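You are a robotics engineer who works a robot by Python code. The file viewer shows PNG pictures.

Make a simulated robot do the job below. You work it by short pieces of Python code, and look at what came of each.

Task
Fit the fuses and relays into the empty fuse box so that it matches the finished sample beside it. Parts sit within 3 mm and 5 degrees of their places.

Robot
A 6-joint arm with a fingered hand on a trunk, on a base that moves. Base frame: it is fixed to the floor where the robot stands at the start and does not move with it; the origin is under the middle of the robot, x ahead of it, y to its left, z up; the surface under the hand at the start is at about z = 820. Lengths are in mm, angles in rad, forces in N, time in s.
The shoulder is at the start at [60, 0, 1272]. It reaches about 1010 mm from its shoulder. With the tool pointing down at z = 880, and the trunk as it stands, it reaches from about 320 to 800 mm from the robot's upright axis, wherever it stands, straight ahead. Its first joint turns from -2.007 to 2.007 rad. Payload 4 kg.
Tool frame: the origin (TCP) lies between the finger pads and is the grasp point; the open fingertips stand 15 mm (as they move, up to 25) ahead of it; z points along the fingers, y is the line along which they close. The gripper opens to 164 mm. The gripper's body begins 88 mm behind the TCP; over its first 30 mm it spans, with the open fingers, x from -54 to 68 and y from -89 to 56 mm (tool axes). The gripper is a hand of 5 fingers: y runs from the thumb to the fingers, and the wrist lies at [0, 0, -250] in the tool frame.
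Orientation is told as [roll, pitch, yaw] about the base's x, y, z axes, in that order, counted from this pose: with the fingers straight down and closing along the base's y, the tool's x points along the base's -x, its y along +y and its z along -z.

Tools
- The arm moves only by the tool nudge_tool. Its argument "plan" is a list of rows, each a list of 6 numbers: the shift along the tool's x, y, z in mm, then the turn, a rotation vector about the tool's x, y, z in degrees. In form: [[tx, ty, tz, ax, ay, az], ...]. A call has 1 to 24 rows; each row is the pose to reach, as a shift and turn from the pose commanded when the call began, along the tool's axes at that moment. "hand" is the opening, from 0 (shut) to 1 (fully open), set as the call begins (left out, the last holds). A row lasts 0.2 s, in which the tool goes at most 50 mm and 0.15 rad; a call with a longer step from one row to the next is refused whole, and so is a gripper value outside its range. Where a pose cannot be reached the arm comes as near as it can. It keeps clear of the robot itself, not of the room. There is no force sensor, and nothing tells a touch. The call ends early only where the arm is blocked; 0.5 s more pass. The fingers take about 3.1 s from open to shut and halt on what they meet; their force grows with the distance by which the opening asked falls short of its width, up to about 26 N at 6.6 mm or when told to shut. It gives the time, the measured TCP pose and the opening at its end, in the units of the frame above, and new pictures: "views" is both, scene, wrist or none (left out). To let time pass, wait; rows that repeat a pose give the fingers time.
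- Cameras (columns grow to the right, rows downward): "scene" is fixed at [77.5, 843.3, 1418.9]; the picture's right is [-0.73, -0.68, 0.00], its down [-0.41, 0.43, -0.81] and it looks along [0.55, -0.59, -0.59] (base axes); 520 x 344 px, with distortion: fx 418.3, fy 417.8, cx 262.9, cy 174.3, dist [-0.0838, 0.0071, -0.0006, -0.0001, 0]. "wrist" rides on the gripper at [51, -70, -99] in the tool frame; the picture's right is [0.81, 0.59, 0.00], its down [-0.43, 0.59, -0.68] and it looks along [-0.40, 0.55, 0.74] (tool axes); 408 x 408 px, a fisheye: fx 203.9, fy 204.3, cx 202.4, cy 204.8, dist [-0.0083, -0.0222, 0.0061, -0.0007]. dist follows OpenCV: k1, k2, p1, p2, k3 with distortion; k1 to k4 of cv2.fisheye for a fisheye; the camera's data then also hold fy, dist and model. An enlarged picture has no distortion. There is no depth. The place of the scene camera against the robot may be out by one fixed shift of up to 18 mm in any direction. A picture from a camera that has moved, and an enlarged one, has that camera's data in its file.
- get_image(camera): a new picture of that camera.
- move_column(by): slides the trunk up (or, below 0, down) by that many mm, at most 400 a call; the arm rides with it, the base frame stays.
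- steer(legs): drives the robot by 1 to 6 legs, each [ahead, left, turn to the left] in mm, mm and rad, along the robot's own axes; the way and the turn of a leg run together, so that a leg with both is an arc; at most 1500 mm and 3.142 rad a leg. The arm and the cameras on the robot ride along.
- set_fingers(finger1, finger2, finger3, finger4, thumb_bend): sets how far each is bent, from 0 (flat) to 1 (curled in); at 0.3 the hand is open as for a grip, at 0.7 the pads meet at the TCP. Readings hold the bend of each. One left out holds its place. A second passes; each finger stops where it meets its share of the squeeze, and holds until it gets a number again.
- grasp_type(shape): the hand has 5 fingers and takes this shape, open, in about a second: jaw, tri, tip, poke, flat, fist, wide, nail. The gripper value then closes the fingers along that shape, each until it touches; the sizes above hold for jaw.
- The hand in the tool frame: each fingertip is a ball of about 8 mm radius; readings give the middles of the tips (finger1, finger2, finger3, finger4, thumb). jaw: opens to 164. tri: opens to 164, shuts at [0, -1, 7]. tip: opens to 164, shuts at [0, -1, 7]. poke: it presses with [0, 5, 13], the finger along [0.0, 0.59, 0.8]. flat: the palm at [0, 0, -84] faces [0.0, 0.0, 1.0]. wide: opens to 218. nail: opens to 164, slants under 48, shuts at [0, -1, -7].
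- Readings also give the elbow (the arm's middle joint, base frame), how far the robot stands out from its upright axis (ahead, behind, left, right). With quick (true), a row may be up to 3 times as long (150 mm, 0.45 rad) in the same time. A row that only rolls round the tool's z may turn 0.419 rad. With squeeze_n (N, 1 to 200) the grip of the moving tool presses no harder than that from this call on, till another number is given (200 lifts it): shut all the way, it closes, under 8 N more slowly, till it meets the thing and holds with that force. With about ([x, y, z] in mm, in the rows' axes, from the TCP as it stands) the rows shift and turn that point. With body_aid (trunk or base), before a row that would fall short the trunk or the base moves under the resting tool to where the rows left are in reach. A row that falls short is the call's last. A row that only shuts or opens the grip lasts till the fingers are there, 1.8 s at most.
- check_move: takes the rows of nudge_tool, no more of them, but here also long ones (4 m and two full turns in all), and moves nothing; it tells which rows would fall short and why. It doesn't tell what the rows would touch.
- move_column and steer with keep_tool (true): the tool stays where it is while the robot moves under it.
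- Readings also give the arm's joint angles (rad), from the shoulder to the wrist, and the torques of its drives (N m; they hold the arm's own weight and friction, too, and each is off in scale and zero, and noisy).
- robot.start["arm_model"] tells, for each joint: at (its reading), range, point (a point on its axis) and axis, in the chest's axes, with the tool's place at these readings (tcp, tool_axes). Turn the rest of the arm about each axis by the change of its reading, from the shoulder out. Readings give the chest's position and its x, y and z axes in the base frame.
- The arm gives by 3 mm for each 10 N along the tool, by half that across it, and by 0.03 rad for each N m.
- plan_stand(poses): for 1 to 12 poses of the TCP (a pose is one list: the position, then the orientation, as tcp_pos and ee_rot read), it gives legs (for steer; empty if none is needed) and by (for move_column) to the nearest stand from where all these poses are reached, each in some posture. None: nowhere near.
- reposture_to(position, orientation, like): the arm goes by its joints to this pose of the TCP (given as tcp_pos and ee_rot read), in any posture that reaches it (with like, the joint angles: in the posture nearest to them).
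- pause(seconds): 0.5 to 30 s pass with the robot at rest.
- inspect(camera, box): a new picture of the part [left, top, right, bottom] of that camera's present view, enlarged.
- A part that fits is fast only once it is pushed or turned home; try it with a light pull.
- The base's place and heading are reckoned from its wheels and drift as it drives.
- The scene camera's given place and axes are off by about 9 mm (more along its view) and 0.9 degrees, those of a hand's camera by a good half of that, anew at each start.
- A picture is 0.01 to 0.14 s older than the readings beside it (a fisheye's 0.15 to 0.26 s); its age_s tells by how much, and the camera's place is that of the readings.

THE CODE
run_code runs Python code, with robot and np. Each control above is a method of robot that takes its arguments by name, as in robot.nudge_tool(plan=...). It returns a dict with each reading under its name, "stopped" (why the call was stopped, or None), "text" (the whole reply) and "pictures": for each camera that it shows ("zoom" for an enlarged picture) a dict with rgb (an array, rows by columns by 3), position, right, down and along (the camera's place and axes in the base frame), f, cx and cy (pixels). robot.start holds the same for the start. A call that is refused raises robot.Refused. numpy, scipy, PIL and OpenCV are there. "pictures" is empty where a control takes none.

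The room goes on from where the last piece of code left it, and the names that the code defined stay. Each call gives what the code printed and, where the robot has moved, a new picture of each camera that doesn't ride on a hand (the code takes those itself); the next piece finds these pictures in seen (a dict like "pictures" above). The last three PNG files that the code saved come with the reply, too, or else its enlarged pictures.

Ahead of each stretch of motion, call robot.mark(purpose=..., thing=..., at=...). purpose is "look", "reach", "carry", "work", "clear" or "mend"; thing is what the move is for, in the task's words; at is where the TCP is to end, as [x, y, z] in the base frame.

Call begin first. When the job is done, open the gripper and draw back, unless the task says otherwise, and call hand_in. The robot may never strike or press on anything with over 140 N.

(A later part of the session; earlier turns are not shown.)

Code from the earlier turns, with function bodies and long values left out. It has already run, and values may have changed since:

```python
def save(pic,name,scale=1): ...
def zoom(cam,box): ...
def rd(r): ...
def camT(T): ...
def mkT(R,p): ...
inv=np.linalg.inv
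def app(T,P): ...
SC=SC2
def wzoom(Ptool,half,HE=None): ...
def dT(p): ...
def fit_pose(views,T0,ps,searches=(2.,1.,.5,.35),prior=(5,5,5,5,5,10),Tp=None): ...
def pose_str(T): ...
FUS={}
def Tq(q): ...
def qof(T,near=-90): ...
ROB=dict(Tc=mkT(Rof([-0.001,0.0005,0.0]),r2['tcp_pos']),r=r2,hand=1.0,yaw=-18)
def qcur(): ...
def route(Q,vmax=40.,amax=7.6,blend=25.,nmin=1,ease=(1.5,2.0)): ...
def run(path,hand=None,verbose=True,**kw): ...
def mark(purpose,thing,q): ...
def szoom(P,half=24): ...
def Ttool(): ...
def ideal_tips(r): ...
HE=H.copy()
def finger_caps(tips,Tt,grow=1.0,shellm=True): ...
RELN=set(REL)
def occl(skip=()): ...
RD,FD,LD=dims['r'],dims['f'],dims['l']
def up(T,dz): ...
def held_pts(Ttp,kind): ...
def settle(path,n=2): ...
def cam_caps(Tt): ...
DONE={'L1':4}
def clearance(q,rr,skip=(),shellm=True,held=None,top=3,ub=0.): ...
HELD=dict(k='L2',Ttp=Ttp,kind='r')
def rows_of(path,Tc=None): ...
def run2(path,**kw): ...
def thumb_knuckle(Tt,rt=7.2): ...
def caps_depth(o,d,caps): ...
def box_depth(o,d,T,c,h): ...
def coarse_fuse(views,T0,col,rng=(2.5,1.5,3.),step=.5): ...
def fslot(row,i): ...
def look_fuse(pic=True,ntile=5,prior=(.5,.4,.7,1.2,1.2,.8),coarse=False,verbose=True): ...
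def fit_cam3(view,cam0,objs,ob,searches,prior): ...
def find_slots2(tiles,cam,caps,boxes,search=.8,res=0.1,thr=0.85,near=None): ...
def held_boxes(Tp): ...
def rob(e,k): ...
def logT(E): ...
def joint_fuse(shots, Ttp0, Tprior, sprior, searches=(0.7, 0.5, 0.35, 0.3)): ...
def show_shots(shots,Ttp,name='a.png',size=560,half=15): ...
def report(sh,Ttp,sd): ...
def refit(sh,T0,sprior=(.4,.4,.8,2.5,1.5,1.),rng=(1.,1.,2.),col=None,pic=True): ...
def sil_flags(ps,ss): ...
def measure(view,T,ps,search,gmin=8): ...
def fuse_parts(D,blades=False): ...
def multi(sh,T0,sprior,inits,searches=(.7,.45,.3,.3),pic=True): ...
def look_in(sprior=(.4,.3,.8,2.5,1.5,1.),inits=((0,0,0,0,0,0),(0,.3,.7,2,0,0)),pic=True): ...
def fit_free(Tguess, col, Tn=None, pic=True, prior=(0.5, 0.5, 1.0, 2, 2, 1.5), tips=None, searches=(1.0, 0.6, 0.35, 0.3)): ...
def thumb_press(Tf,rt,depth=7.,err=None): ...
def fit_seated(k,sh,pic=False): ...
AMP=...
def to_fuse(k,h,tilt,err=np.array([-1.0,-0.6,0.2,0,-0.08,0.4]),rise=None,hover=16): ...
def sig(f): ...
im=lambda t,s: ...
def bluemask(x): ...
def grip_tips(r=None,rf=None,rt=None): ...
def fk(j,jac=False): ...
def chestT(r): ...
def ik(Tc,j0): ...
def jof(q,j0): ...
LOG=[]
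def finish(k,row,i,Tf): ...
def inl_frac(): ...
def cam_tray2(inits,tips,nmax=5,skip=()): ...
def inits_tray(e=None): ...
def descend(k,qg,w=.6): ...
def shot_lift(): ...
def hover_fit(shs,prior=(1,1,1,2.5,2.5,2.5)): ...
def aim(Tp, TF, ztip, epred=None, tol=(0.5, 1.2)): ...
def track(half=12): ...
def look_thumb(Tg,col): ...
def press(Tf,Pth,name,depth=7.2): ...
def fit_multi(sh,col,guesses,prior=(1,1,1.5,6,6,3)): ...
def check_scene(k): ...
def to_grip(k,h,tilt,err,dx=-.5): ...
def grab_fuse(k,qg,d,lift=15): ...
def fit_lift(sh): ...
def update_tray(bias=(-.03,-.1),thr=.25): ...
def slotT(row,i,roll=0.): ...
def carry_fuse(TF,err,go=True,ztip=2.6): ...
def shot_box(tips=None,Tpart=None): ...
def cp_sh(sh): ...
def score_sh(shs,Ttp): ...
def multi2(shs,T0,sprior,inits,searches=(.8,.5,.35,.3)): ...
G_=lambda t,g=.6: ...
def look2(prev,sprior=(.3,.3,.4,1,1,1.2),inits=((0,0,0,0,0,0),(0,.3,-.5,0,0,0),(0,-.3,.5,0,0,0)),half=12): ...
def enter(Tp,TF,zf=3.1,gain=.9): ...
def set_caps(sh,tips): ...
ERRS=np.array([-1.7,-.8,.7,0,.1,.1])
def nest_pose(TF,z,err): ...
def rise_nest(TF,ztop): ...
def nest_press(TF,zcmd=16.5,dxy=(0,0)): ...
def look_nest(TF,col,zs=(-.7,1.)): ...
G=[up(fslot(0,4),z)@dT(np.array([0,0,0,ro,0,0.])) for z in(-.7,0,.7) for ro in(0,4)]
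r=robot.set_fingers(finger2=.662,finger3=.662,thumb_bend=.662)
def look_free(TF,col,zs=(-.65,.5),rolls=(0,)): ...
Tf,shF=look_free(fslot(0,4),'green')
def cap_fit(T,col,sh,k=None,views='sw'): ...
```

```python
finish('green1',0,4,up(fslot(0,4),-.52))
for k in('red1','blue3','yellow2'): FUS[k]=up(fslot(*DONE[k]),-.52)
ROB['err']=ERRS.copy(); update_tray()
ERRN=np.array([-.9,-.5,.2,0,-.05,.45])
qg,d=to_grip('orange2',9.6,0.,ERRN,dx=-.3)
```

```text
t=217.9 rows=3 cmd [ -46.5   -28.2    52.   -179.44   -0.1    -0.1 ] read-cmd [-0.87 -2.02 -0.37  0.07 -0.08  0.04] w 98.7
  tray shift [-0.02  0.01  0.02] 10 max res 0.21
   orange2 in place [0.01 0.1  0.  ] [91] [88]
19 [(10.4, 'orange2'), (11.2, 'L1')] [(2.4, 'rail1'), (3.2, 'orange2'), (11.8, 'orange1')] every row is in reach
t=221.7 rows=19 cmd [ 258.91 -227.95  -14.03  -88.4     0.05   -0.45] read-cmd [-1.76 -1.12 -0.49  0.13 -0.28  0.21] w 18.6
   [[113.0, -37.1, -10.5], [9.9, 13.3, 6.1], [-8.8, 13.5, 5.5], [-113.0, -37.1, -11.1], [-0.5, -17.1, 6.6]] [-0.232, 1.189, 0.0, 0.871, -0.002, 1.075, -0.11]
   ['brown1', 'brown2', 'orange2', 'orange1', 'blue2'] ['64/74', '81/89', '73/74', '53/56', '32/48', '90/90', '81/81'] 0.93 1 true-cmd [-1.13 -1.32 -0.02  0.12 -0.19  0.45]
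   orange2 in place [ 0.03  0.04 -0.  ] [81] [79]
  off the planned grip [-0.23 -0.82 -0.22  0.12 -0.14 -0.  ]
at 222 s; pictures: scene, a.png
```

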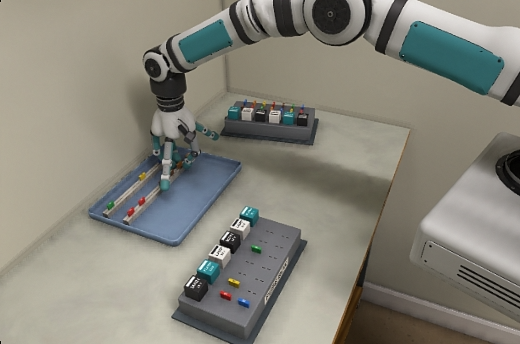

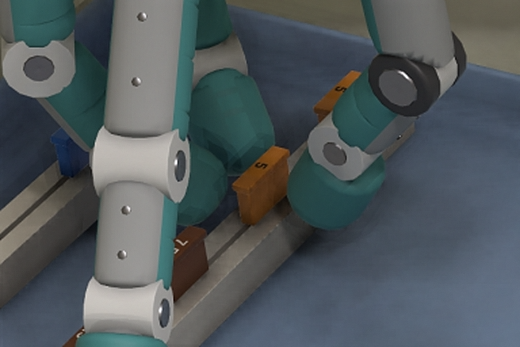

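```python
def grab_fuse(k,qg,d,lift=15,spare=False):
    dq=np.zeros(6); dq[:3]=-.8*d[:3]*(abs(d[:3])>np.array([.7,1.2,.6])); qc=qcur()+dq
    r=run([qc]*(3 if dq.any() else 1),hand=0.0); print('  ',r['fingertips'][1:3],r['fingertips'][4],r['bend'])
    if spare: r=robot.set_fingers(finger1=0,finger4=0); ROB['r']=rd(r); print('  ',r['fingertips'][1:3],r['fingertips'][4],r['bend'])
    Ttp=inv(Tq(qg))@FUS[k]; Ttp[:3,3]=[-.2,-1.2,12.4]
    HELD.clear(); HELD.update(k=k,Ttp=Ttp,kind='f',name=AMP[k[:-1]],T0=FUS[k].copy(),qg=qg.copy()); del FUS[k]
    mark('carry',HELD['name'],qg+[0,0,lift,0,0,0])
    r=run(settle(route([qc,qc+[0,0,lift,0,0,0]],vmax=8,ease=(1.5,1.5)),3)); print('  ',r['fingertips'][1:3],r['fingertips'][4],r['bend'])
    ROB['err'][2]=.4; update_tray()
def fit_lift(sh):
    ft=np.array(ROB['r']['fingertips']); ro=np.degrees(np.arctan2(ft[1:3,2].mean()-ft[4,2],ft[1:3,1].mean()-ft[4,1]))
    T0=HELD['Ttp'].copy(); T0[:3,:3]=(inv(Tq(np.r_[0,0,0,-180,0,0.]))@dT(np.array([0,0,0,3+.5*(ro-3),0,0.])))[:3,:3]; print('  roll from tips %.1f'%ro)
    Tp=sh['Tn']@T0; Tc_=coarse_fuse([sh['vs'],sh['vw']],Tp,HELD['k'][:-1],rng=(2.,1.5,2.5)); D=logT(inv(T0)@inv(sh['Tn'])@Tc_); print('  coarse',np.round(D,1))
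    Tp=multi2([sh],T0,[1.,.7,.9,4,2,2],(D,D+[0,0,0,4,0,0],D+[0,0,0,-4,0,0],(0,0,0,0,0,0)),searches=(1.,.7,.45,.3)); show_shots([HELD['sh']],HELD['Ttp']); return Tp
grab_fuse('orange2',qg,d)
shL=shot_lift(); Tp=fit_lift(shL)
```

```text
t=223.2 rows=1 cmd [ 258.91 -227.95  -14.03  -88.4     0.05   -0.45] read-cmd [-1.7  -0.61  0.01  0.13 -0.28  0.21] w 3.5
   [[5.5, 5.2, 6.1], [-5.9, 6.2, 6.1]] [0.6, -8.0, 5.3] [0.14, 0.7, 0.7, 0.14, 0.68]
t=224.9 rows=7 cmd [ 258.91 -227.95    0.97  -88.4     0.05   -0.45] read-cmd [-0.58 -2.34 -0.09  0.13 -0.28  0.21] w 3.7
   [[5.5, 5.2, 6.1], [-5.9, 6.2, 6.1]] [0.6, -8.0, 5.3] [0.26, 0.7, 0.7, 0.27, 0.68]
  tray shift [-0.3  -0.11 -0.  ] 5 max res 0.12
   ['brown1', 'brown2'] ['71/74', '61/68', '64/73', '31/33'] 0.92 1 true-cmd [-1.9  -1.06  2.59  0.21  0.05 -0.47]
  roll from tips 3.3
  coarse [ 0.3 -0.3 -2.7 -0.   0.   0. ]
   49.3 p=[  0.28  -0.72 -15.88] yaw=-179.34 pitch=0.65 roll=1.57 ['60/61 37/37']
   49.3 p=[  0.28  -0.72 -15.88] yaw=-179.35 pitch=0.65 roll=1.57 ['60/61 37/37']
   49.0 p=[  0.28  -0.72 -15.88] yaw=-179.34 pitch=0.65 roll=1.56 ['60/61 37/37']
   10.9 p=[ -0.04  -0.49 -11.58] yaw=-177.95 pitch=0.31 roll=0.24 ['35/39 30/32']
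  in hand p=[  0.28  -0.72 -15.88] yaw=-179.34 pitch=0.65 roll=1.57 [0.13 0.25 0.33 0.31 0.34 0.96] 60/61 37/37
  part p=[ 256.67 -228.98  -12.55] yaw=92.46 pitch=0.58 roll=0.64 tips [[256.39, -224.31, -19.1], [256.8, -233.8, -19.0]] true-cmd [-1.78 -0.76  2.36  0.21  0.06 -0.47]
at 225 s; pictures: scene, a.png
```

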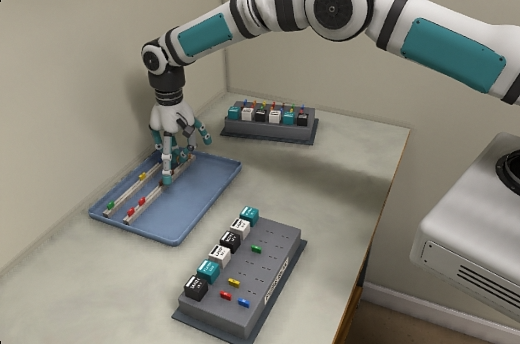

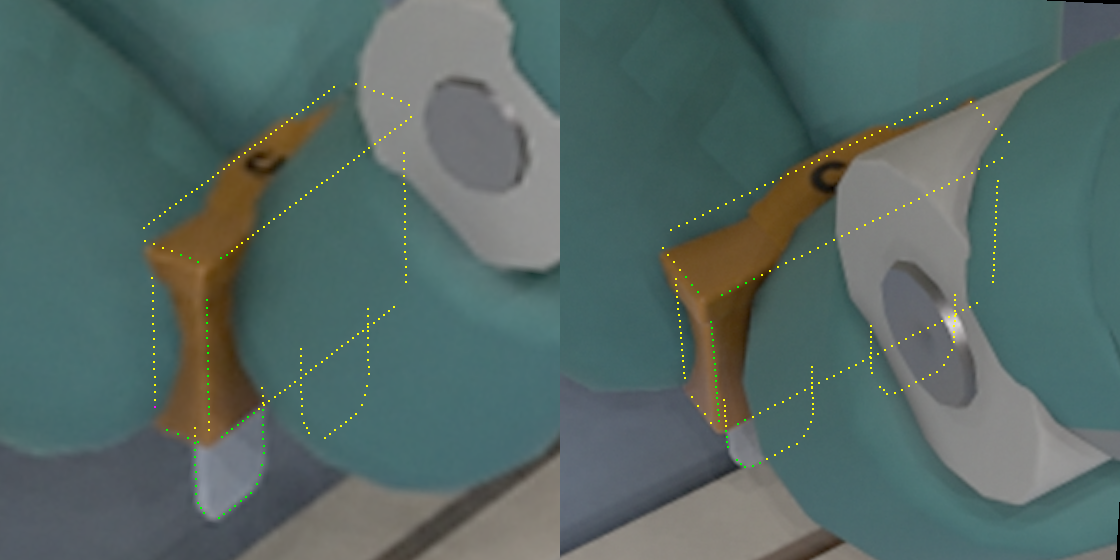

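```python
def shot_lift(e=np.array([-.9,-.7,.4,.1,-.1,.5])):
    tips=grip_tips(ROB['r']); er=qof(Ttool(),ROB['yaw'])-qcur(); e=e.copy(); e[3:]=er[3:]+[0,.05,.27]; Tn=Tq(qcur()+e); ROB['err']=e
    Tp=Tn@HELD['Ttp']; caps=finger_caps(tips,Tn,.35)+thumb_knuckle(Tn,-tips[4,1])
    vw=dict(cam=camT(Tn@HE),tiles=[wzoom([4,0,14],24,HE)],fmax=1224,caps=caps,boxes=occl())
    vs=dict(cam=SC,tiles=[szoom(app(Tp,[0,0,3]),14)],caps=caps+cam_caps(Tn),boxes=occl())
    return dict(Tn=Tn,vw=vw,vs=vs,ob=[],objs=[],T0=Tn,s0=[.6,.6,.6,.15,.15,.15],tips=tips)
def fit_lift(sh):
    ft=np.array(ROB['r']['fingertips']); ro=np.degrees(np.arctan2(ft[1:3,2].mean()-ft[4,2],ft[1:3,1].mean()-ft[4,1]))
    T0=inv(Tq(np.r_[0,0,0,-180,0,0.]))@dT(np.array([0,0,0,3+.5*(ro-3),0,0.])); T0[:3,3]=[-.2,-1.4,12.6]; print('  roll from tips %.1f'%ro)
    Tp=sh['Tn']@T0; Tw=coarse_fuse([sh['vw']],Tp,HELD['k'][:-1],rng=(2.,.8,2.5)); Ts=coarse_fuse([sh['vs']],Tw,HELD['k'][:-1],rng=(2.,2.,2.))
    D=logT(inv(T0)@inv(sh['Tn'])@Tw); sft=Ts[:3,3]-Tw[:3,3]; sh['Tn']=mkT(np.eye(3),sft)@sh['Tn']; print('  coarse',np.round(D,1),np.round(sft,1))
    Tp=multi2([sh],T0,[1.,.6,.9,4,2,2],(D,D+[0,0,0,4,0,0],D+[0,0,0,-4,0,0],(0,0,0,0,0,0)),searches=(1.,.7,.45,.3)); show_shots([HELD['sh']],HELD['Ttp']); return Tp
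HELD['Ttp'][:3,3]=[-.2,-1.4,12.6]
shL=shot_lift(); Tp=fit_lift(shL); shL=HELD['sh']
TF=slotT(0,3,0.); ERRH=np.array([-2.5,-1.1,1.2,0,0,.1])
carry_fuse(TF,ERRH)
def look_hover(shL):
    sh=shot_box(); Tp=multi2([shL,sh],HELD['Ttp'],[.8,.6,.9,2,1.5,1.5],[(0,0,0,0,0,0),(0,.5,-.9,0,0,0),(0,-.5,.9,0,0,0)]); LOG.append(('box',qcur(),ROB['err'].copy()))
    show_shots([HELD['sh']],HELD['Ttp'],half=13,size=600); return Tp
Tp=look_hover(shL)
```

```text
roll from tips 3.3
  coarse [ 0.  -0.7 -2.7 -0.  -0.   0. ] [ 0.8 -1.3  0.6]
   66.2 p=[ -0.55  -2.06 -13.5 ] yaw=-178.04 pitch=1.05 roll=1.12 ['69/70 47/49']
   66.2 p=[ -0.55  -2.06 -13.5 ] yaw=-178.04 pitch=1.05 roll=1.12 ['69/70 47/49']
   66.2 p=[ -0.55  -2.06 -13.5 ] yaw=-178.04 pitch=1.05 roll=1.12 ['69/70 47/49']
   27.6 p=[  0.14  -0.32 -12.11] yaw=-178.70 pitch=-0.53 roll=1.43 ['56/56 26/27']
  in hand p=[ -0.55  -2.06 -13.5 ] yaw=-178.04 pitch=1.05 roll=1.12 [0.17 0.34 0.47 0.27 0.26 0.4 ] 69/70 47/49
  part p=[ 256.19 -228.17  -11.84] yaw=93.69 pitch=1.20 roll=1.13 tips [[255.76, -223.57, -18.44], [256.37, -233.05, -18.24]] true-cmd [-0.64 -0.67  0.69  0.12 -0.21  0.45]
19 [ -46.4   -0.7   21.4 -181.9   -1.1   -1.1] [(2.1, 'green1'), (2.1, 'green1')] entered [(-2.4, 'green1'), (-1.2, 'box'), (8.6, 'M1')] [(1.2, 'box'), (1.3, 'green1'), (8.6, 'M1')] every row is in reach
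Traceback (most recent call last):
  File "code158", line 17, in <module>
    carry_fuse(TF,ERRH)
    ~~~~~~~~~~^^^^^^^^^
  File "code143", line 13, in carry_fuse
    assert min(c[0] for c in cl[1:])>2.5 and tx.startswith('every')
           ^^^^^^^^^^^^^^^^^^^^^^^^^^^^^^^^^^^^^^^^^^^^^^^^^^^^^^^^
AssertionError
at 225 s; pictures: scene, a.png
```

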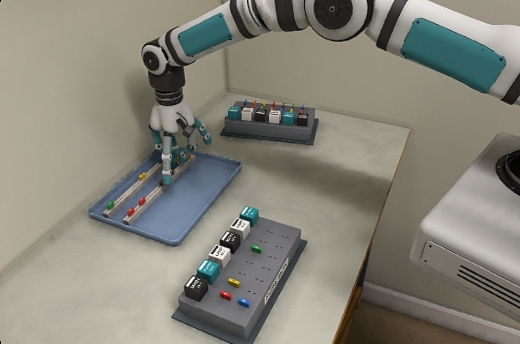

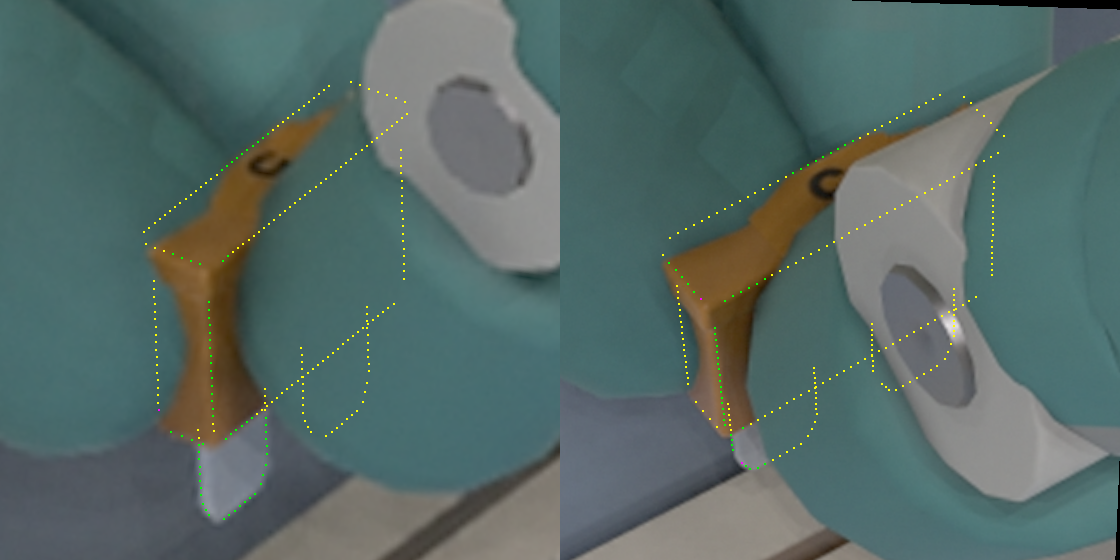

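```python
def carry_fuse(TF,err,go=True,ztip=2.6):
    Ttp=HELD['Ttp']; q0=qcur(); qh=qof(TF@mkT(np.eye(3),[0,0,6.5+ztip])@inv(Ttp),-180)-err; H=max(57,25+10+6.5+Ttp[2,3])
    a=q0.copy(); a[2]=max(q0[2]+14,14); a[3]-=2
    if a[0]>290: a[0]-=14
    f=(q0[0]-75)/(q0[0]-qh[0]); m=q0+(qh-q0)*f; m[2]=H; b=np.r_[qh[:2],H,qh[3:]]
    path=settle(route([q0,a,m,b,qh],vmax=42,amax=8.3,blend=[8,60,22],ease=(1.5,2.8)),4)
    dense=np.vstack([path[j]+(path[j+1]-path[j])*s for j in range(len(path)-4) for s in(0,.5)]); ub=max(ROB['r']['bend'][0],ROB['r']['bend'][3],.03)+.03
    cl=[clearance(q+err,8.,held=held_pts(Ttp,'f'),top=2,ub=ub) for q in dense]; cl=[[x for x in c if x[1]!='box'][0] for c in cl]
    qe=qh+err-[0,0,ztip+3.3,0,0,0]; tx=robot.check_move(plan=rows_of(path[:24]))['text'].split('\n')[0]
    print(len(path),np.round(qh,1),sorted(cl[1:])[:1],'entered',clearance(qe,8.,ub=ub),clearance(qe,8.,ub=ub,shellm=False),tx)
    assert min(c[0] for c in cl[1:])>1.5 and tx.startswith('every')
    if not go: return
    mark('carry',HELD['name'],qe); r=run2(path); print(r['bend'],r['fingertips'],r['joint angles'])
    ROB['err']=.4*(qof(Ttool(),ROB['yaw'])-qcur())+.6*err
def look_hover(shL):
    sh=shot_box(); Tp=multi2([shL,sh],HELD['Ttp'],[.8,.6,.9,2,1.5,1.5],[(0,0,0,0,0,0),(0,.5,-.9,0,0,0),(0,-.5,.9,0,0,0)]); LOG.append(('box',qcur(),ROB['err'].copy()))
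    show_shots([HELD['sh']],HELD['Ttp'],half=13,size=600); return Tp
TF=slotT(0,3,-3.5)
carry_fuse(TF,ERRH)
Tp=look_hover(shL)
```

```text
19 [ -46.4    0.7   21.5 -181.9   -4.6   -1.1] [(3.9, 'green1')] entered [(-0.7, 'box'), (-0.2, 'green1'), (9.6, 'M1')] [(1.2, 'box'), (3.6, 'green1'), (9.6, 'M1')] every row is in reach
t=228.8 rows=19 cmd [ -46.37    0.7    21.49 -181.91   -4.62   -1.15] read-cmd [-1.02 -1.49 -0.36  0.1  -0.    0.31] w 3.1
[0.28, 0.7, 0.7, 0.27, 0.69] [[88.9, -29.1, 5.7], [5.5, 5.2, 6.1], [-5.9, 6.2, 6.1], [-88.9, -28.7, 5.4], [-0.1, -8.2, 5.7]] [-0.747, 0.487, 0.0, 2.084, -0.141, 0.593, 2.154]
  slots 6 ['F2', 'red1', 'yellow2', 'blue3', 'L2', 'M1'] ['116/122', '4/10', '71/88', '6/10', '135/135', '73/119', 'slot rms 0.78'] scene slots 6 [ 0.07 -0.05] hand [-1.23 -1.29  0.49  0.13  0.09  0.24]
   92.6 p=[ -0.74  -2.21 -13.21] yaw=-178.11 pitch=0.96 roll=1.06 ['71/73 48/54', '28/29 46/58']
   92.4 p=[ -0.74  -2.21 -13.21] yaw=-178.11 pitch=0.96 roll=1.06 ['71/73 48/54', '28/29 46/58']
   39.2 p=[ -0.83  -3.17 -13.23] yaw=-178.03 pitch=0.64 roll=-0.16 ['70/79 40/59', '20/34 38/56']
  in hand p=[ -0.74  -2.21 -13.21] yaw=-178.11 pitch=0.96 roll=1.06 [0.03 0.06 0.08 0.19 0.22 0.27] 28/29 46/58
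  part p=[-46.56   0.56   8.74] yaw=0.05 pitch=-0.00 roll=-3.45 tips [[-41.81, 0.17, 2.25], [-51.31, 0.16, 2.25]] true-cmd [-1.23 -1.28  0.58  0.11  0.11  0.18]
at 229 s; pictures: scene, a.png
```

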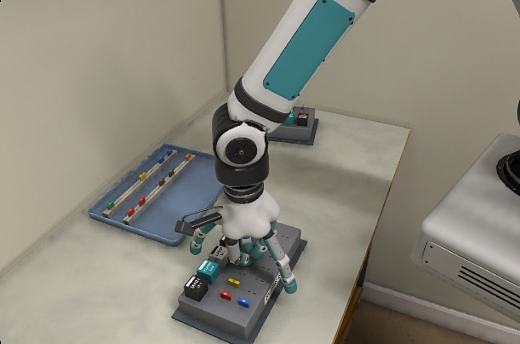

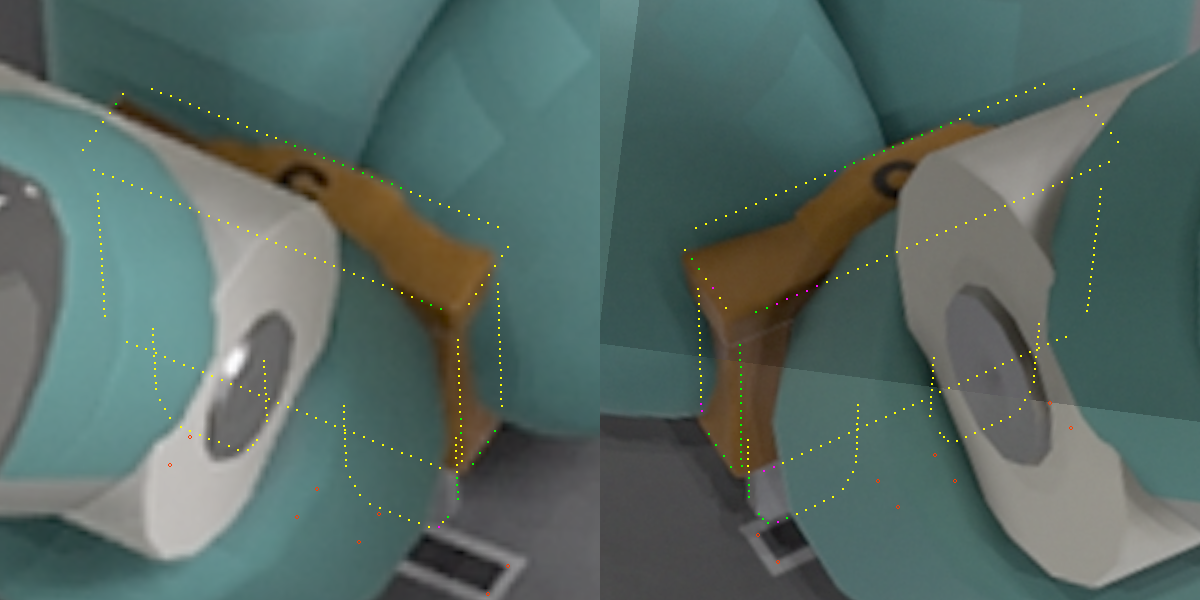

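```python
def align(Tp,TF,epred,ztip=1.2,tol=(.7,2.)):
    shs=HELD['shs']; qn=aim(Tp,TF,ztip,epred,tol=tol); print(np.round(qn-qcur(),2))
    run(settle(route([qcur(),qn],vmax=5,ease=(1,1),nmin=2),3)); ROB['err'][:3]=epred
    return look2(shs[:1])
Tp=align(Tp,TF,[-1.4,-.85,.9])
```

```text
[-1.26 -0.53 -1.38  0.    0.    0.  ]
t=229.9 rows=5 cmd [ -47.63    0.18   20.11 -181.91   -4.62   -1.15] read-cmd [-0.9  -0.28 -0.89  0.1  -0.    0.31] w 2.8
  slots 6 ['F2', 'red1', 'yellow2', 'blue3', 'L2', 'M1'] ['116/122', '3/10', '78/88', '6/10', '135/135', '73/119', 'slot rms 0.37'] scene slots 5 [ 0.05 -0.05] hand [-1.02 -1.04  0.5   0.17  0.07  0.27]
   89.7 p=[ -0.85  -2.25 -13.17] yaw=-178.12 pitch=0.76 roll=0.99 ['72/75 47/55', '25/26 40/54']
   88.3 p=[ -0.85  -2.26 -13.17] yaw=-178.13 pitch=0.78 roll=1.00 ['72/75 47/56', '23/24 40/55']
   87.6 p=[ -0.85  -2.25 -13.17] yaw=-178.16 pitch=0.79 roll=1.00 ['72/75 46/55', '23/24 41/54']
  in hand p=[ -0.85  -2.25 -13.17] yaw=-178.12 pitch=0.76 roll=0.99 [0.03 0.06 0.08 0.18 0.21 0.26] 25/26 40/54
  part p=[-47.52   0.32   7.37] yaw=0.11 pitch=-0.15 roll=-3.54 tips [[-42.75, -0.08, 0.9], [-52.25, -0.1, 0.87]] true-cmd [-1.02 -1.04  0.55  0.16  0.08  0.23]
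at 230 s; pictures: scene, a.png
```

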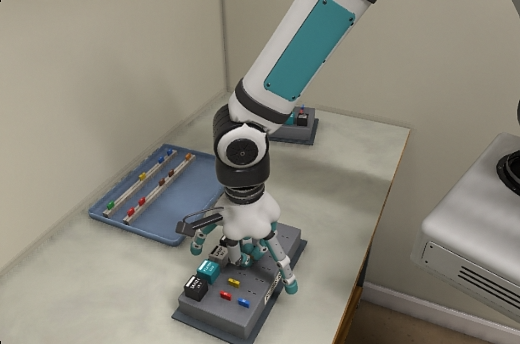

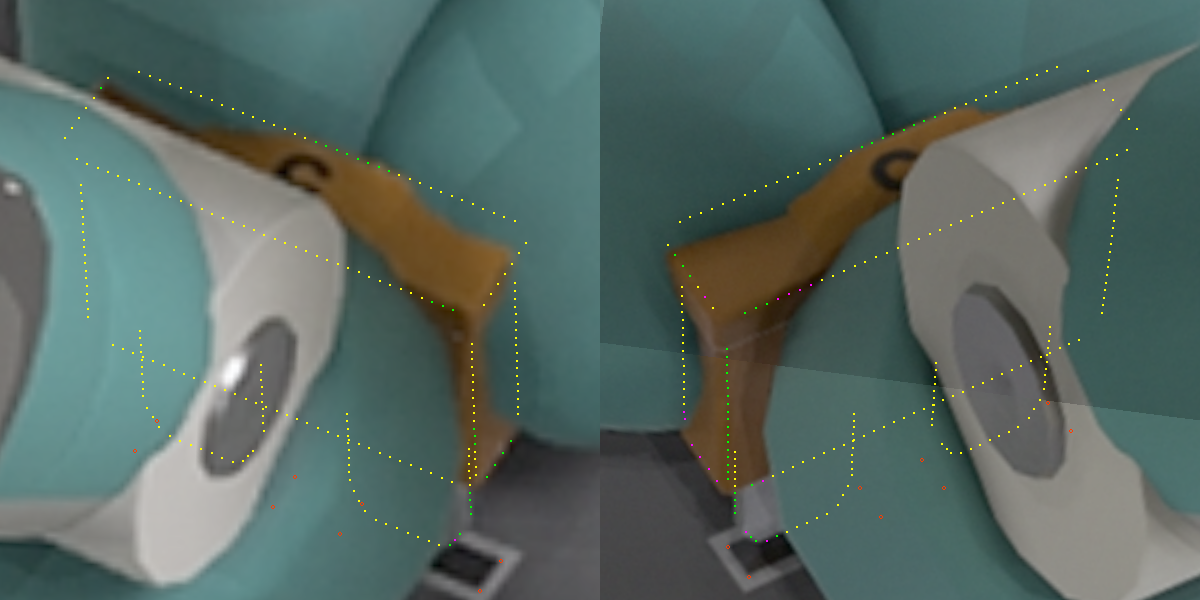

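```python
Tp=enter(Tp,TF,zf=2.1)
```

```text
[-0.45  0.08] -8.47
t=232.0 rows=9 cmd [ -48.08    0.12   11.64 -181.91   -4.62   -1.15] read-cmd [-2.73 -0.74  3.58  0.27 -0.06  0.19] w 3.0
[[88.9, -29.1, 5.7], [5.5, 5.2, 6.1], [-4.7, 5.5, 5.9], [-88.9, -28.7, 5.4], [-0.1, -7.6, 5.2]] [1.78, -18.04, -0.43, -4.83, 0.31, 0.17, -0.18]
  slots 6 ['F2', 'red1', 'yellow2', 'blue3', 'L2', 'M1'] ['119/122', '4/10', '73/88', '6/10', '133/133', '65/101', 'slot rms 0.42'] scene slots 6 [ 0.06 -0.06] hand [-1.57 -0.95  3.7   0.16  0.09  0.13]
   25.7 p=[ -1.14  -2.18 -12.63] yaw=-179.19 pitch=0.27 roll=1.92 ['17/19 41/42']
   21.3 p=[ -1.09  -2.51 -12.61] yaw=-178.70 pitch=0.66 roll=3.65 ['16/16 38/38']
  in hand p=[ -1.14  -2.18 -12.63] yaw=-179.19 pitch=0.27 roll=1.92 [0.06 0.1  0.1  0.42 0.52 0.46] 17/19 41/42
  part p=[-48.21   0.32   2.64] yaw=-0.92 pitch=-0.84 roll=-2.58 tips [[-43.37, -0.05, -3.79], [-52.87, 0.1, -3.93]] true-cmd [-1.57 -0.94  3.73  0.16  0.1   0.1 ]
at 232 s; pictures: scene, a.png
```

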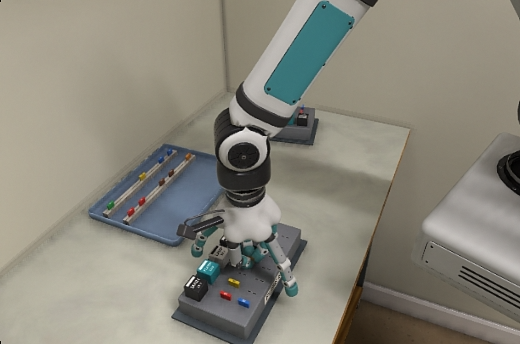

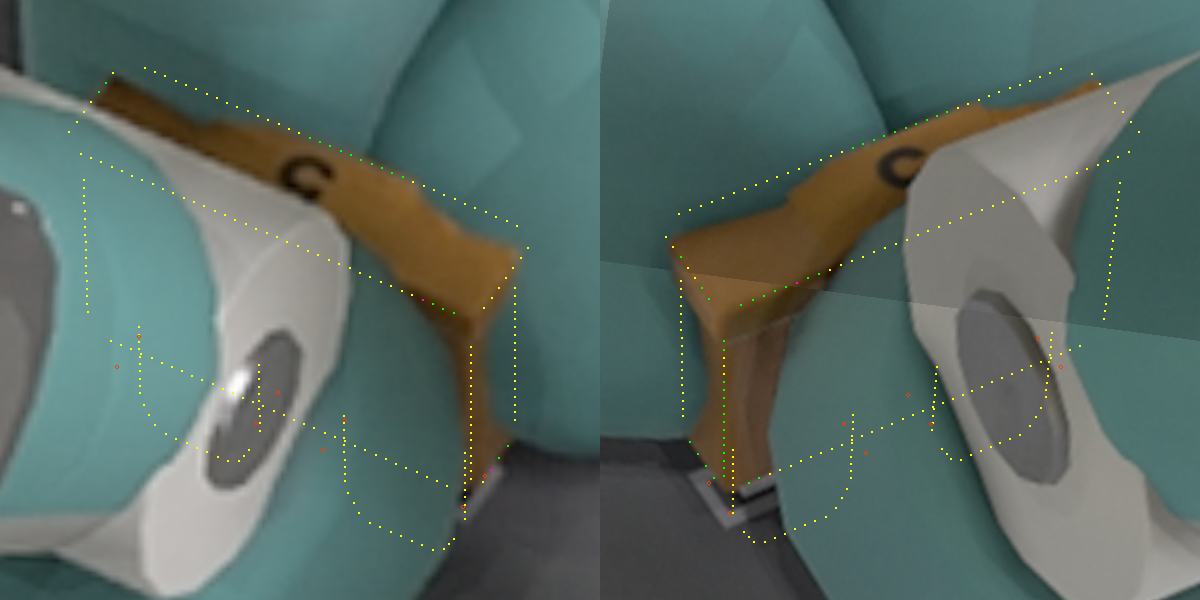

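```python
def open_rise(TF,Tp,r_open=13.,dy=.7):
    q0=qcur(); ld=ROB['err'][2]-ROB['e0']; e=ROB['err'].copy(); e[2]=.6; e[:2]=.5*(e[:2]+ERRS[:2])
    qn=nest_pose(TF,Tp[2,3]+12.27+13.7+2.,e); qn[3]=q0[3]; H=qn[2]-q0[2]-ld
    P=[q0+[0,0,ld*.55,0,0,0],q0+[0,dy*.5,ld,0,0,0],q0+[0,dy,ld+.8,0,0,0],q0+[0,dy,ld+4,0,0,0],q0+[0,dy,ld+9,0,0,0]]
    P+=[P[-1]+(qn-P[-1])*s for s in(.55,.9,1)]
    mark('clear',HELD['name'],qn+e); r=run(settle(np.array(P),1),hand=(r_open-8)/82); print('  ',r['fingertips'],r['bend']); ROB['err']=e
open_rise(fslot(0,3),Tp)
Tf,shF=look_free(fslot(0,3),'orange',zs=(2.6,3.5))
```

```text
t=234.3 rows=9 cmd [ -46.37   -0.13   30.01 -181.91   -0.1    -0.1 ] read-cmd [-2.55 -0.16  0.02  0.14 -0.13  0.28] w 10.2
   [[109.6, -36.1, -8.1], [7.5, 10.1, 5.9], [-8.1, 9.7, 7.5], [-109.5, -35.1, -6.8], [0.1, -13.0, 6.7]] [0.02, 0.68, 0.68, 0.08, 0.68]
  slots 6 ['F2', 'red1', 'yellow2', 'L2', 'blue3', 'M1'] ['96/122', '56/63', '63/86', '154/154', '36/46', '78/124', 'slot rms 0.37'] scene slots 7 [ 0.06 -0.04] hand [-2.25 -1.26  1.26  0.23  0.01  0.29]
   143 p=[-48.18   0.02   2.59] yaw=0.50 pitch=0.54 roll=-0.46 [71, 79] [70, 73]
   143 p=[-48.18   0.02   2.59] yaw=0.50 pitch=0.54 roll=-0.46 [71, 79] [70, 73]
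at 234 s; pictures: scene, a.png
```

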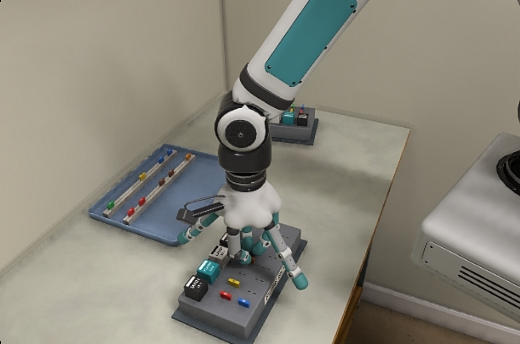

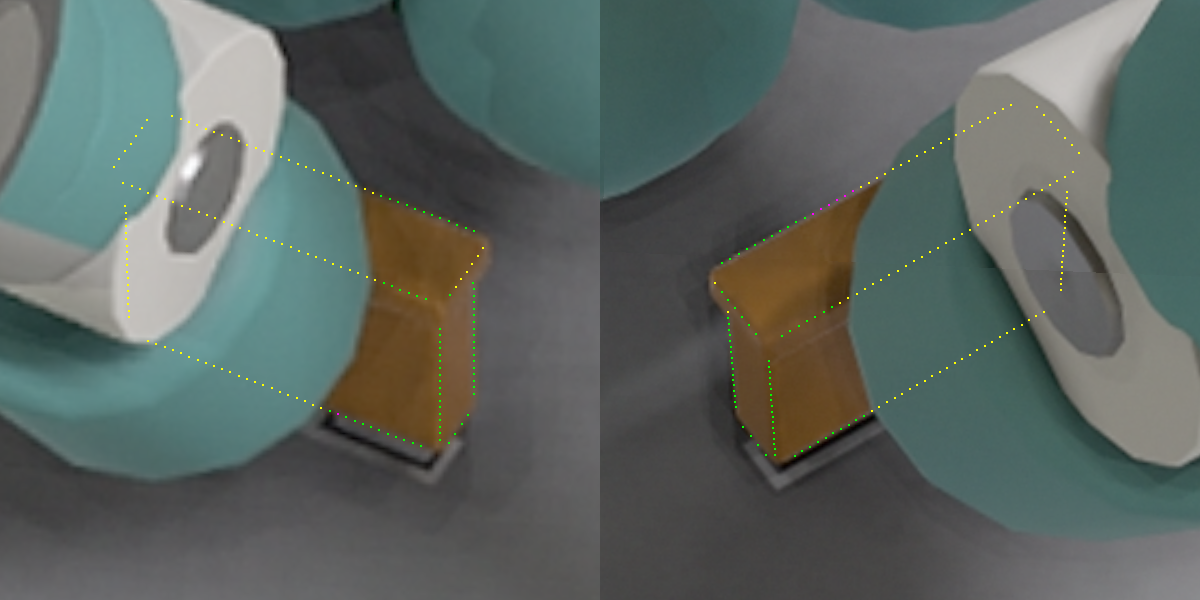

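```python
def nest_press(TF,Tf,Tn,zcmd=17.5,hand=.003):
    top=.5*(app(Tf,[0,0,12.27])[:2]+TF[:2,3]); c=(top-app(Tn,[0,-1.,7])[:2])*.8
    mark('work',HELD['name'],np.r_[(qcur()+ROB['err'])[:2]+c,24.5])
    q0=qcur(); dz=zcmd-q0[2]; path=np.array([q0+[c[0],c[1],dz*s,0,0,0] for s in(.04,.16,.38,.65,.88,1)])
    r=run(settle(path,2),hand=hand); print('  ',np.round(c,2),r['fingertips'],r['bend'],r['joint torques'])
    ROB['err'][2]=(qof(Ttool(),ROB['yaw'])-qcur())[2]
def look_nest(TF,col,zs=(-.55,.6)):
    tips=grip_tips(ROB['r']); Tg=up(TF,-.55); sh=shot_box(tips,Tg); ROB['err']=qof(sh['Tn'],ROB['yaw'])-qcur(); set_caps(sh,tips)
    print('  hand z %.2f'%sh['Tn'][2,3]); return fit_multi(sh,col,[up(TF,z) for z in zs],prior=(.12,.12,1.5,3,2,.7)),sh
nest_press(fslot(0,3),Tf,shF['Tn'])
Tf,shF=look_nest(fslot(0,3),'orange')
```

```text
t=236.5 rows=8 cmd [ -45.91    0.24   17.5  -181.91   -0.1    -0.1 ] read-cmd [-1.3   0.49  6.92  0.19  0.15  0.21] w 0.0
   [0.46 0.37] [[108.8, -36.1, -6.6], [6.9, 6.2, 8.0], [-4.8, 7.0, 11.4], [-107.0, -35.7, -6.5], [0.1, -4.3, 6.2]] [0.08, 0.68, 0.66, 0.12, 0.7] [3.03, -15.28, -0.55, -3.83, 0.18, 0.09, -0.19]
  slots 5 ['F2', 'red1', 'yellow2', 'L2', 'blue3', 'M1'] ['102/122', '33/39', '68/87', '154/154', '31/41', '67/122', 'slot rms 0.48'] scene slots 7 [ 0.06 -0.05] hand [-1.43 -0.36  7.07  0.23  0.18  0.22]
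  hand z 24.57
   106 p=[-48.15   0.25  -0.72] yaw=-0.08 pitch=0.63 roll=-6.41 [58, 49] [57, 49]
   104 p=[-48.15   0.26  -0.71] yaw=-0.04 pitch=0.53 roll=-6.23 [57, 48] [56, 48]
at 237 s; pictures: scene, a.png
```

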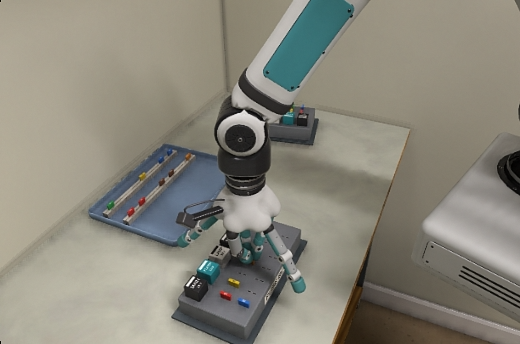

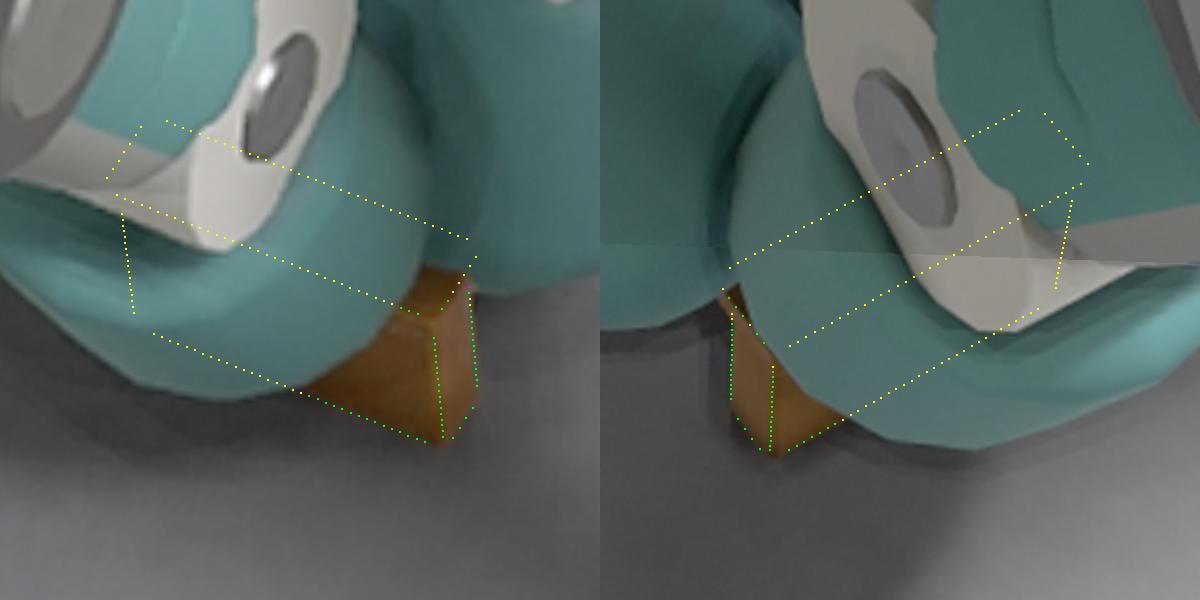

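```python
def leave(k,row,i,r_open=13.):
    q0=qcur(); ld=max(0,ROB['err'][2]-.6); name=HELD['name']; a=q0.copy(); a[2]=52; mark('clear',name,a)
    zs=[q0[2]+max(ld,.3),q0[2]+ld+(1.5 if ld<3 else 4)]; zs+=[zs[-1]+(52-zs[-1])*s for s in(.35,.8,1)]
    r=run(settle(np.array([np.r_[q0[:2],z,q0[3:]] for z in zs]),1),hand=(r_open-8)/82); ROB['err']=ERRS.copy()
    tips=ideal_tips(ROB['r']); Tg=up(fslot(row,i),-.52); sh=shot_box(tips,Tg); ROB['err']=qof(sh['Tn'],ROB['yaw'])-qcur(); set_caps(sh,tips)
    T=cap_fit(Tg,k[:-1],sh); ok=abs(app(T,[0,0,12.27])[2]-11.75)<.3
    for kk,v in DONE.items():
        if kk not in RELN and abs(v[1]-i)<=1: cap_fit(FUS[kk],kk[:-1],sh,kk,views='s')
    DONE[k]=(row,i); FUS[k]=Tg if ok else T; HELD.clear(); save(szoom([-60,fslot(row,i)[1,3],6],32),'a.png',1); print('  SEATED' if ok else '  NOT SEATED'); return ok
leave('orange2',0,3)
```

```text
t=237.9 rows=6 cmd [ -45.91    0.24   52.   -181.91   -0.1    -0.1 ] read-cmd [-2.08 -1.57 -0.38  0.14 -0.07  0.45] w 9.5
  slots 8 ['F2', 'red1', 'yellow2', 'L2', 'blue3', 'M1'] ['88/103', '37/54', '72/84', '148/149', '40/45', '87/129', 'slot rms 0.69'] scene slots 9 [ 0.08 -0.02] hand [-1.59 -2.35 -0.61  0.19  0.1   0.36]
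   orange top [-48.27   0.14  11.81] p=[-48.09  -0.17  -0.45] yaw=0.81 pitch=-0.83 roll=-1.46 [137, 78] [135, 73] [0.03 0.04 0.05]
   green1 top [-47.95 -28.09  11.86] p=[-47.95 -27.91  -0.4 ] yaw=0.59 pitch=-0.01 roll=0.81 [104] [104] [0.14 0.27 0.31]
  SEATED
at 238 s; pictures: scene, a.png
```

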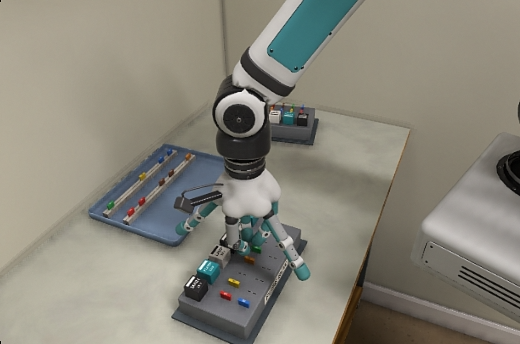

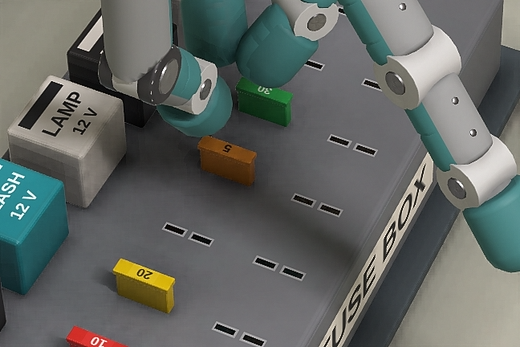

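```python
for ub in(0.05,.1,.14,.18,.22):
    out=[]
    for i in range(1,7):
        c=[]
        for tl in(0,-9):
            q=np.r_[-80.3,fslot(1,i)[1,3]-1.5,15.3,-181.5,tl,-.5]; c.append([x for x in clearance(q,8.,ub=ub,top=6) if x[1] in RELN][0][0])
        out.append(c)
    print(ub,out)
for i in(1,6):
    q=np.r_[-78,fslot(1,i)[1,3],15.3,-183,-9,-1]; print(robot.check_move(plan=rows_of([qcur()+[0,0,20,0,0,0],q]))['text'].split('\n')[0])
```

```text
0.05 [[4.7, 1.9], [4.8, 2.0], [4.8, 2.1], [5.0, 2.0], [4.7, 2.0], [4.7, 2.0]]
0.1 [[0.7, -1.7], [0.8, -1.6], [0.9, -1.5], [1.4, -1.4], [0.8, -1.6], [0.8, -1.6]]
0.14 [[-2.3, -4.5], [-2.2, -4.4], [-2.2, -4.4], [-1.2, -3.8], [-2.3, -4.5], [-2.3, -4.5]]
0.18 [[-6.4, -8.2], [-6.3, -8.1], [-6.3, -8.1], [-4.3, -5.6], [-6.3, -8.2], [-6.4, -8.2]]
0.22 [[-10.4, -11.5], [-10.2, -11.7], [-10.3, -11.5], [-7.0, -6.2], [-10.3, -11.6], [-10.4, -11.5]]
every row is in reach
every row is in reach
at 238 s; pictures: scene
```

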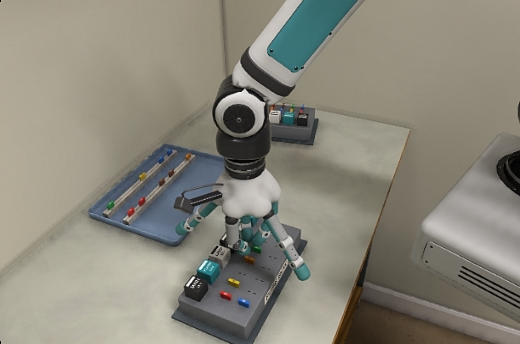

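```python
ROB['err']=ERRS.copy(); update_tray(); ERRN=np.array([-1.0,-.9,.1,0,-.1,.45])
qg,d=to_grip('red2',9.6,0.,ERRN,dx=-.1)
```

```text
tray shift [-0.04  0.06 -0.04] 9 max res 0.21
   red2 in place [ 0.04 -0.   -0.  ] [91] [90]
19 [(10.6, 'red2'), (11.2, 'M1')] [(1.8, 'rail1'), (3.4, 'red2'), (11.8, 'table')] every row is in reach
t=241.8 rows=19 cmd [254.67 -75.58 -13.93 -88.4    0.1   -0.45] read-cmd [-0.86 -0.71 -1.21  0.02 -0.1   0.27] w 16.3
   [[109.6, -34.4, -6.4], [9.5, 13.7, 6.4], [-10.1, 12.7, 7.3], [-113.0, -38.1, -11.1], [0.5, -16.9, 5.7]] [-0.443, 1.192, 0.0, 0.862, 0.0, 1.08, 0.103]
   ['red3', 'green2', 'red2', 'yellow1'] ['74/74', '70/70', '71/71', '85/91', '66/68', '80/80'] 0.98 1 true-cmd [-0.68 -1.24  0.21 -0.04 -0.13  0.62]
   red2 in place [ 0.09  0.01 -0.  ] [72] [70]
  off the planned grip [ 0.32 -0.34  0.11 -0.04 -0.03  0.17]
at 242 s; pictures: scene, a.png
```

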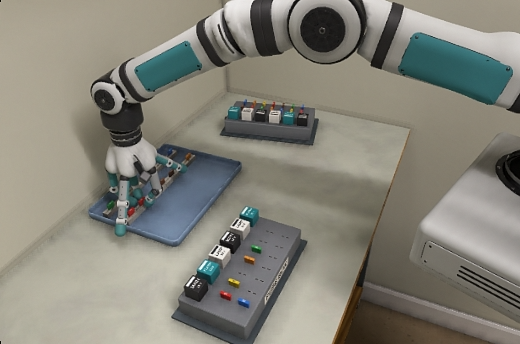

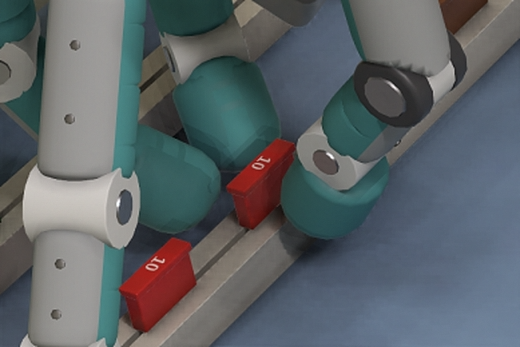

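```python
for ub in(.15,.28): c=clearance(qg,8,ub=ub,skip=('red2','rail1')); print(c); assert c[0][0]>1
grab_fuse('red2',qg,d)
shL=shot_lift(); Tp=fit_lift(shL); shL=HELD['sh']
```

```text
[(11.6, 'table'), (12.0, 'red3'), (21.2, 'brown1')]
[(5.6, 'rimD'), (11.6, 'table'), (12.0, 'red3')]
t=243.7 rows=1 cmd [254.67 -75.58 -13.93 -88.4    0.1   -0.45] read-cmd [-1.52 -0.81 -0.51  0.13 -0.1   0.27] w 3.2
   [[5.4, 6.8, 5.8], [-6.3, 7.0, 7.6]] [-0.2, -6.2, 4.1] [0.17, 0.7, 0.69, 0.19, 0.68]
t=245.2 rows=7 cmd [254.67 -75.58   1.07 -88.4    0.1   -0.45] read-cmd [-1.87 -0.27  0.09  0.02 -0.1   0.27] w 2.7
   [[5.4, 6.8, 5.8], [-5.1, 7.2, 6.9]] [-0.5, -7.3, 4.5] [0.27, 0.7, 0.69, 0.27, 0.69]
  tray shift [-1.65  1.31  0.18] 5 max res 0.26
  roll from tips 7.4
  coarse [-0.7 -0.7 -1.7 -0.   0.   0. ] [ 2.7 -1.6 -0.9]
   49.7 p=[ -0.09  -1.62 -12.68] yaw=-178.78 pitch=-1.27 roll=9.06 ['49/52 43/46']
   49.3 p=[ -0.07  -1.57 -12.72] yaw=-178.71 pitch=-1.23 roll=9.04 ['51/54 38/42']
   45.7 p=[  0.12  -1.55 -13.39] yaw=-179.49 pitch=-0.63 roll=7.37 ['53/54 36/38']
   45.6 p=[  0.13  -1.56 -13.41] yaw=-179.67 pitch=-0.61 roll=7.34 ['53/54 36/39']
  in hand p=[ -0.09  -1.62 -12.68] yaw=-178.78 pitch=-1.27 roll=9.06 [0.2  0.43 0.43 0.37 0.28 0.57] 49/52 43/46
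  part p=[252.3  -76.31 -11.05] yaw=92.84 pitch=-1.32 roll=9.09 tips [[251.03, -71.47, -17.36], [251.5, -80.96, -17.58]] true-cmd [-0.74 -0.78  0.56  0.03 -0.05  0.49]
at 245 s; pictures: scene, a.png
```

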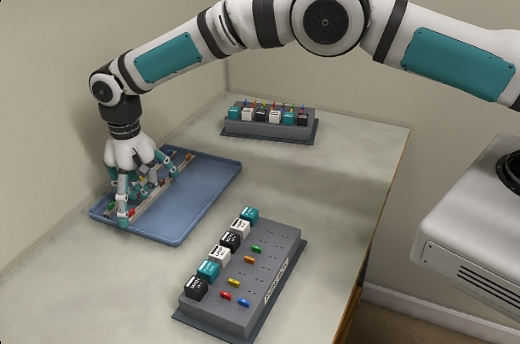

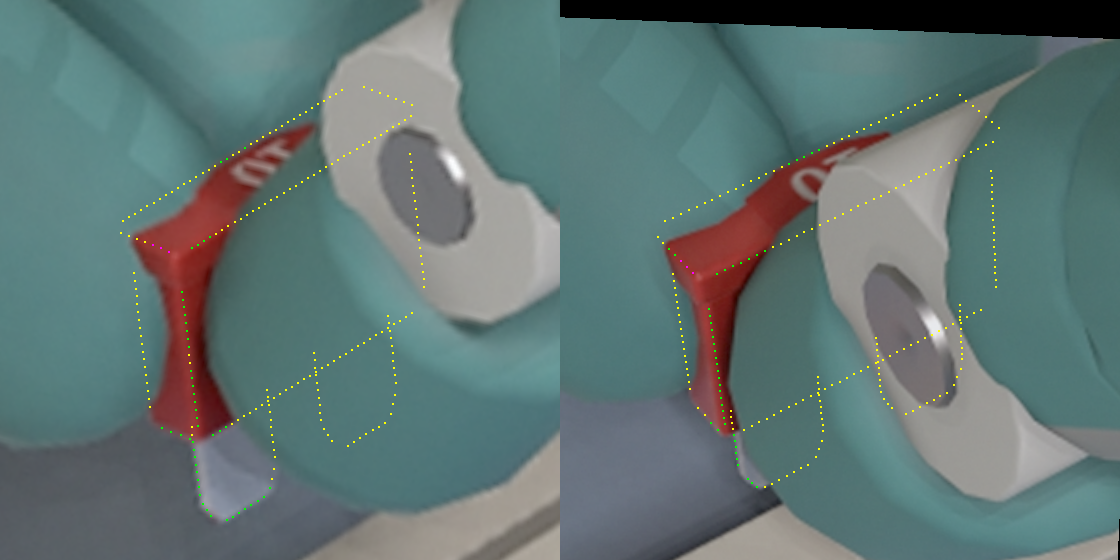

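```python
update_tray()
for k in [k for k in FUS if k not in DONE]: check_scene(k)
save(zoom('scene',[75,130,255,250]),'a.png',2)
```

```text
tray shift [ 0.01 -0.04  0.  ] 5 max res 0.34
   blue1 in place [-0.09  0.21 -0.  ] [84] [75]
   blue2 CHECK [-0.1   0.09 -0.  ] [15] [15]
   orange1 in place [ 0.02  0.09 -0.  ] [91] [88]
   brown1 CHECK [-0.01  0.01 -0.  ] [19] [19]
   brown2 in place [ 0.01 -0.21 -0.  ] [61] [56]
   red3 in place [ 0.01 -0.26  0.  ] [76] [74]
   green2 in place [-0.05 -0.25 -0.  ] [91] [89]
   yellow1 CHECK [0. 0. 0.] [0] [0]
at 245 s; pictures: a.png
```

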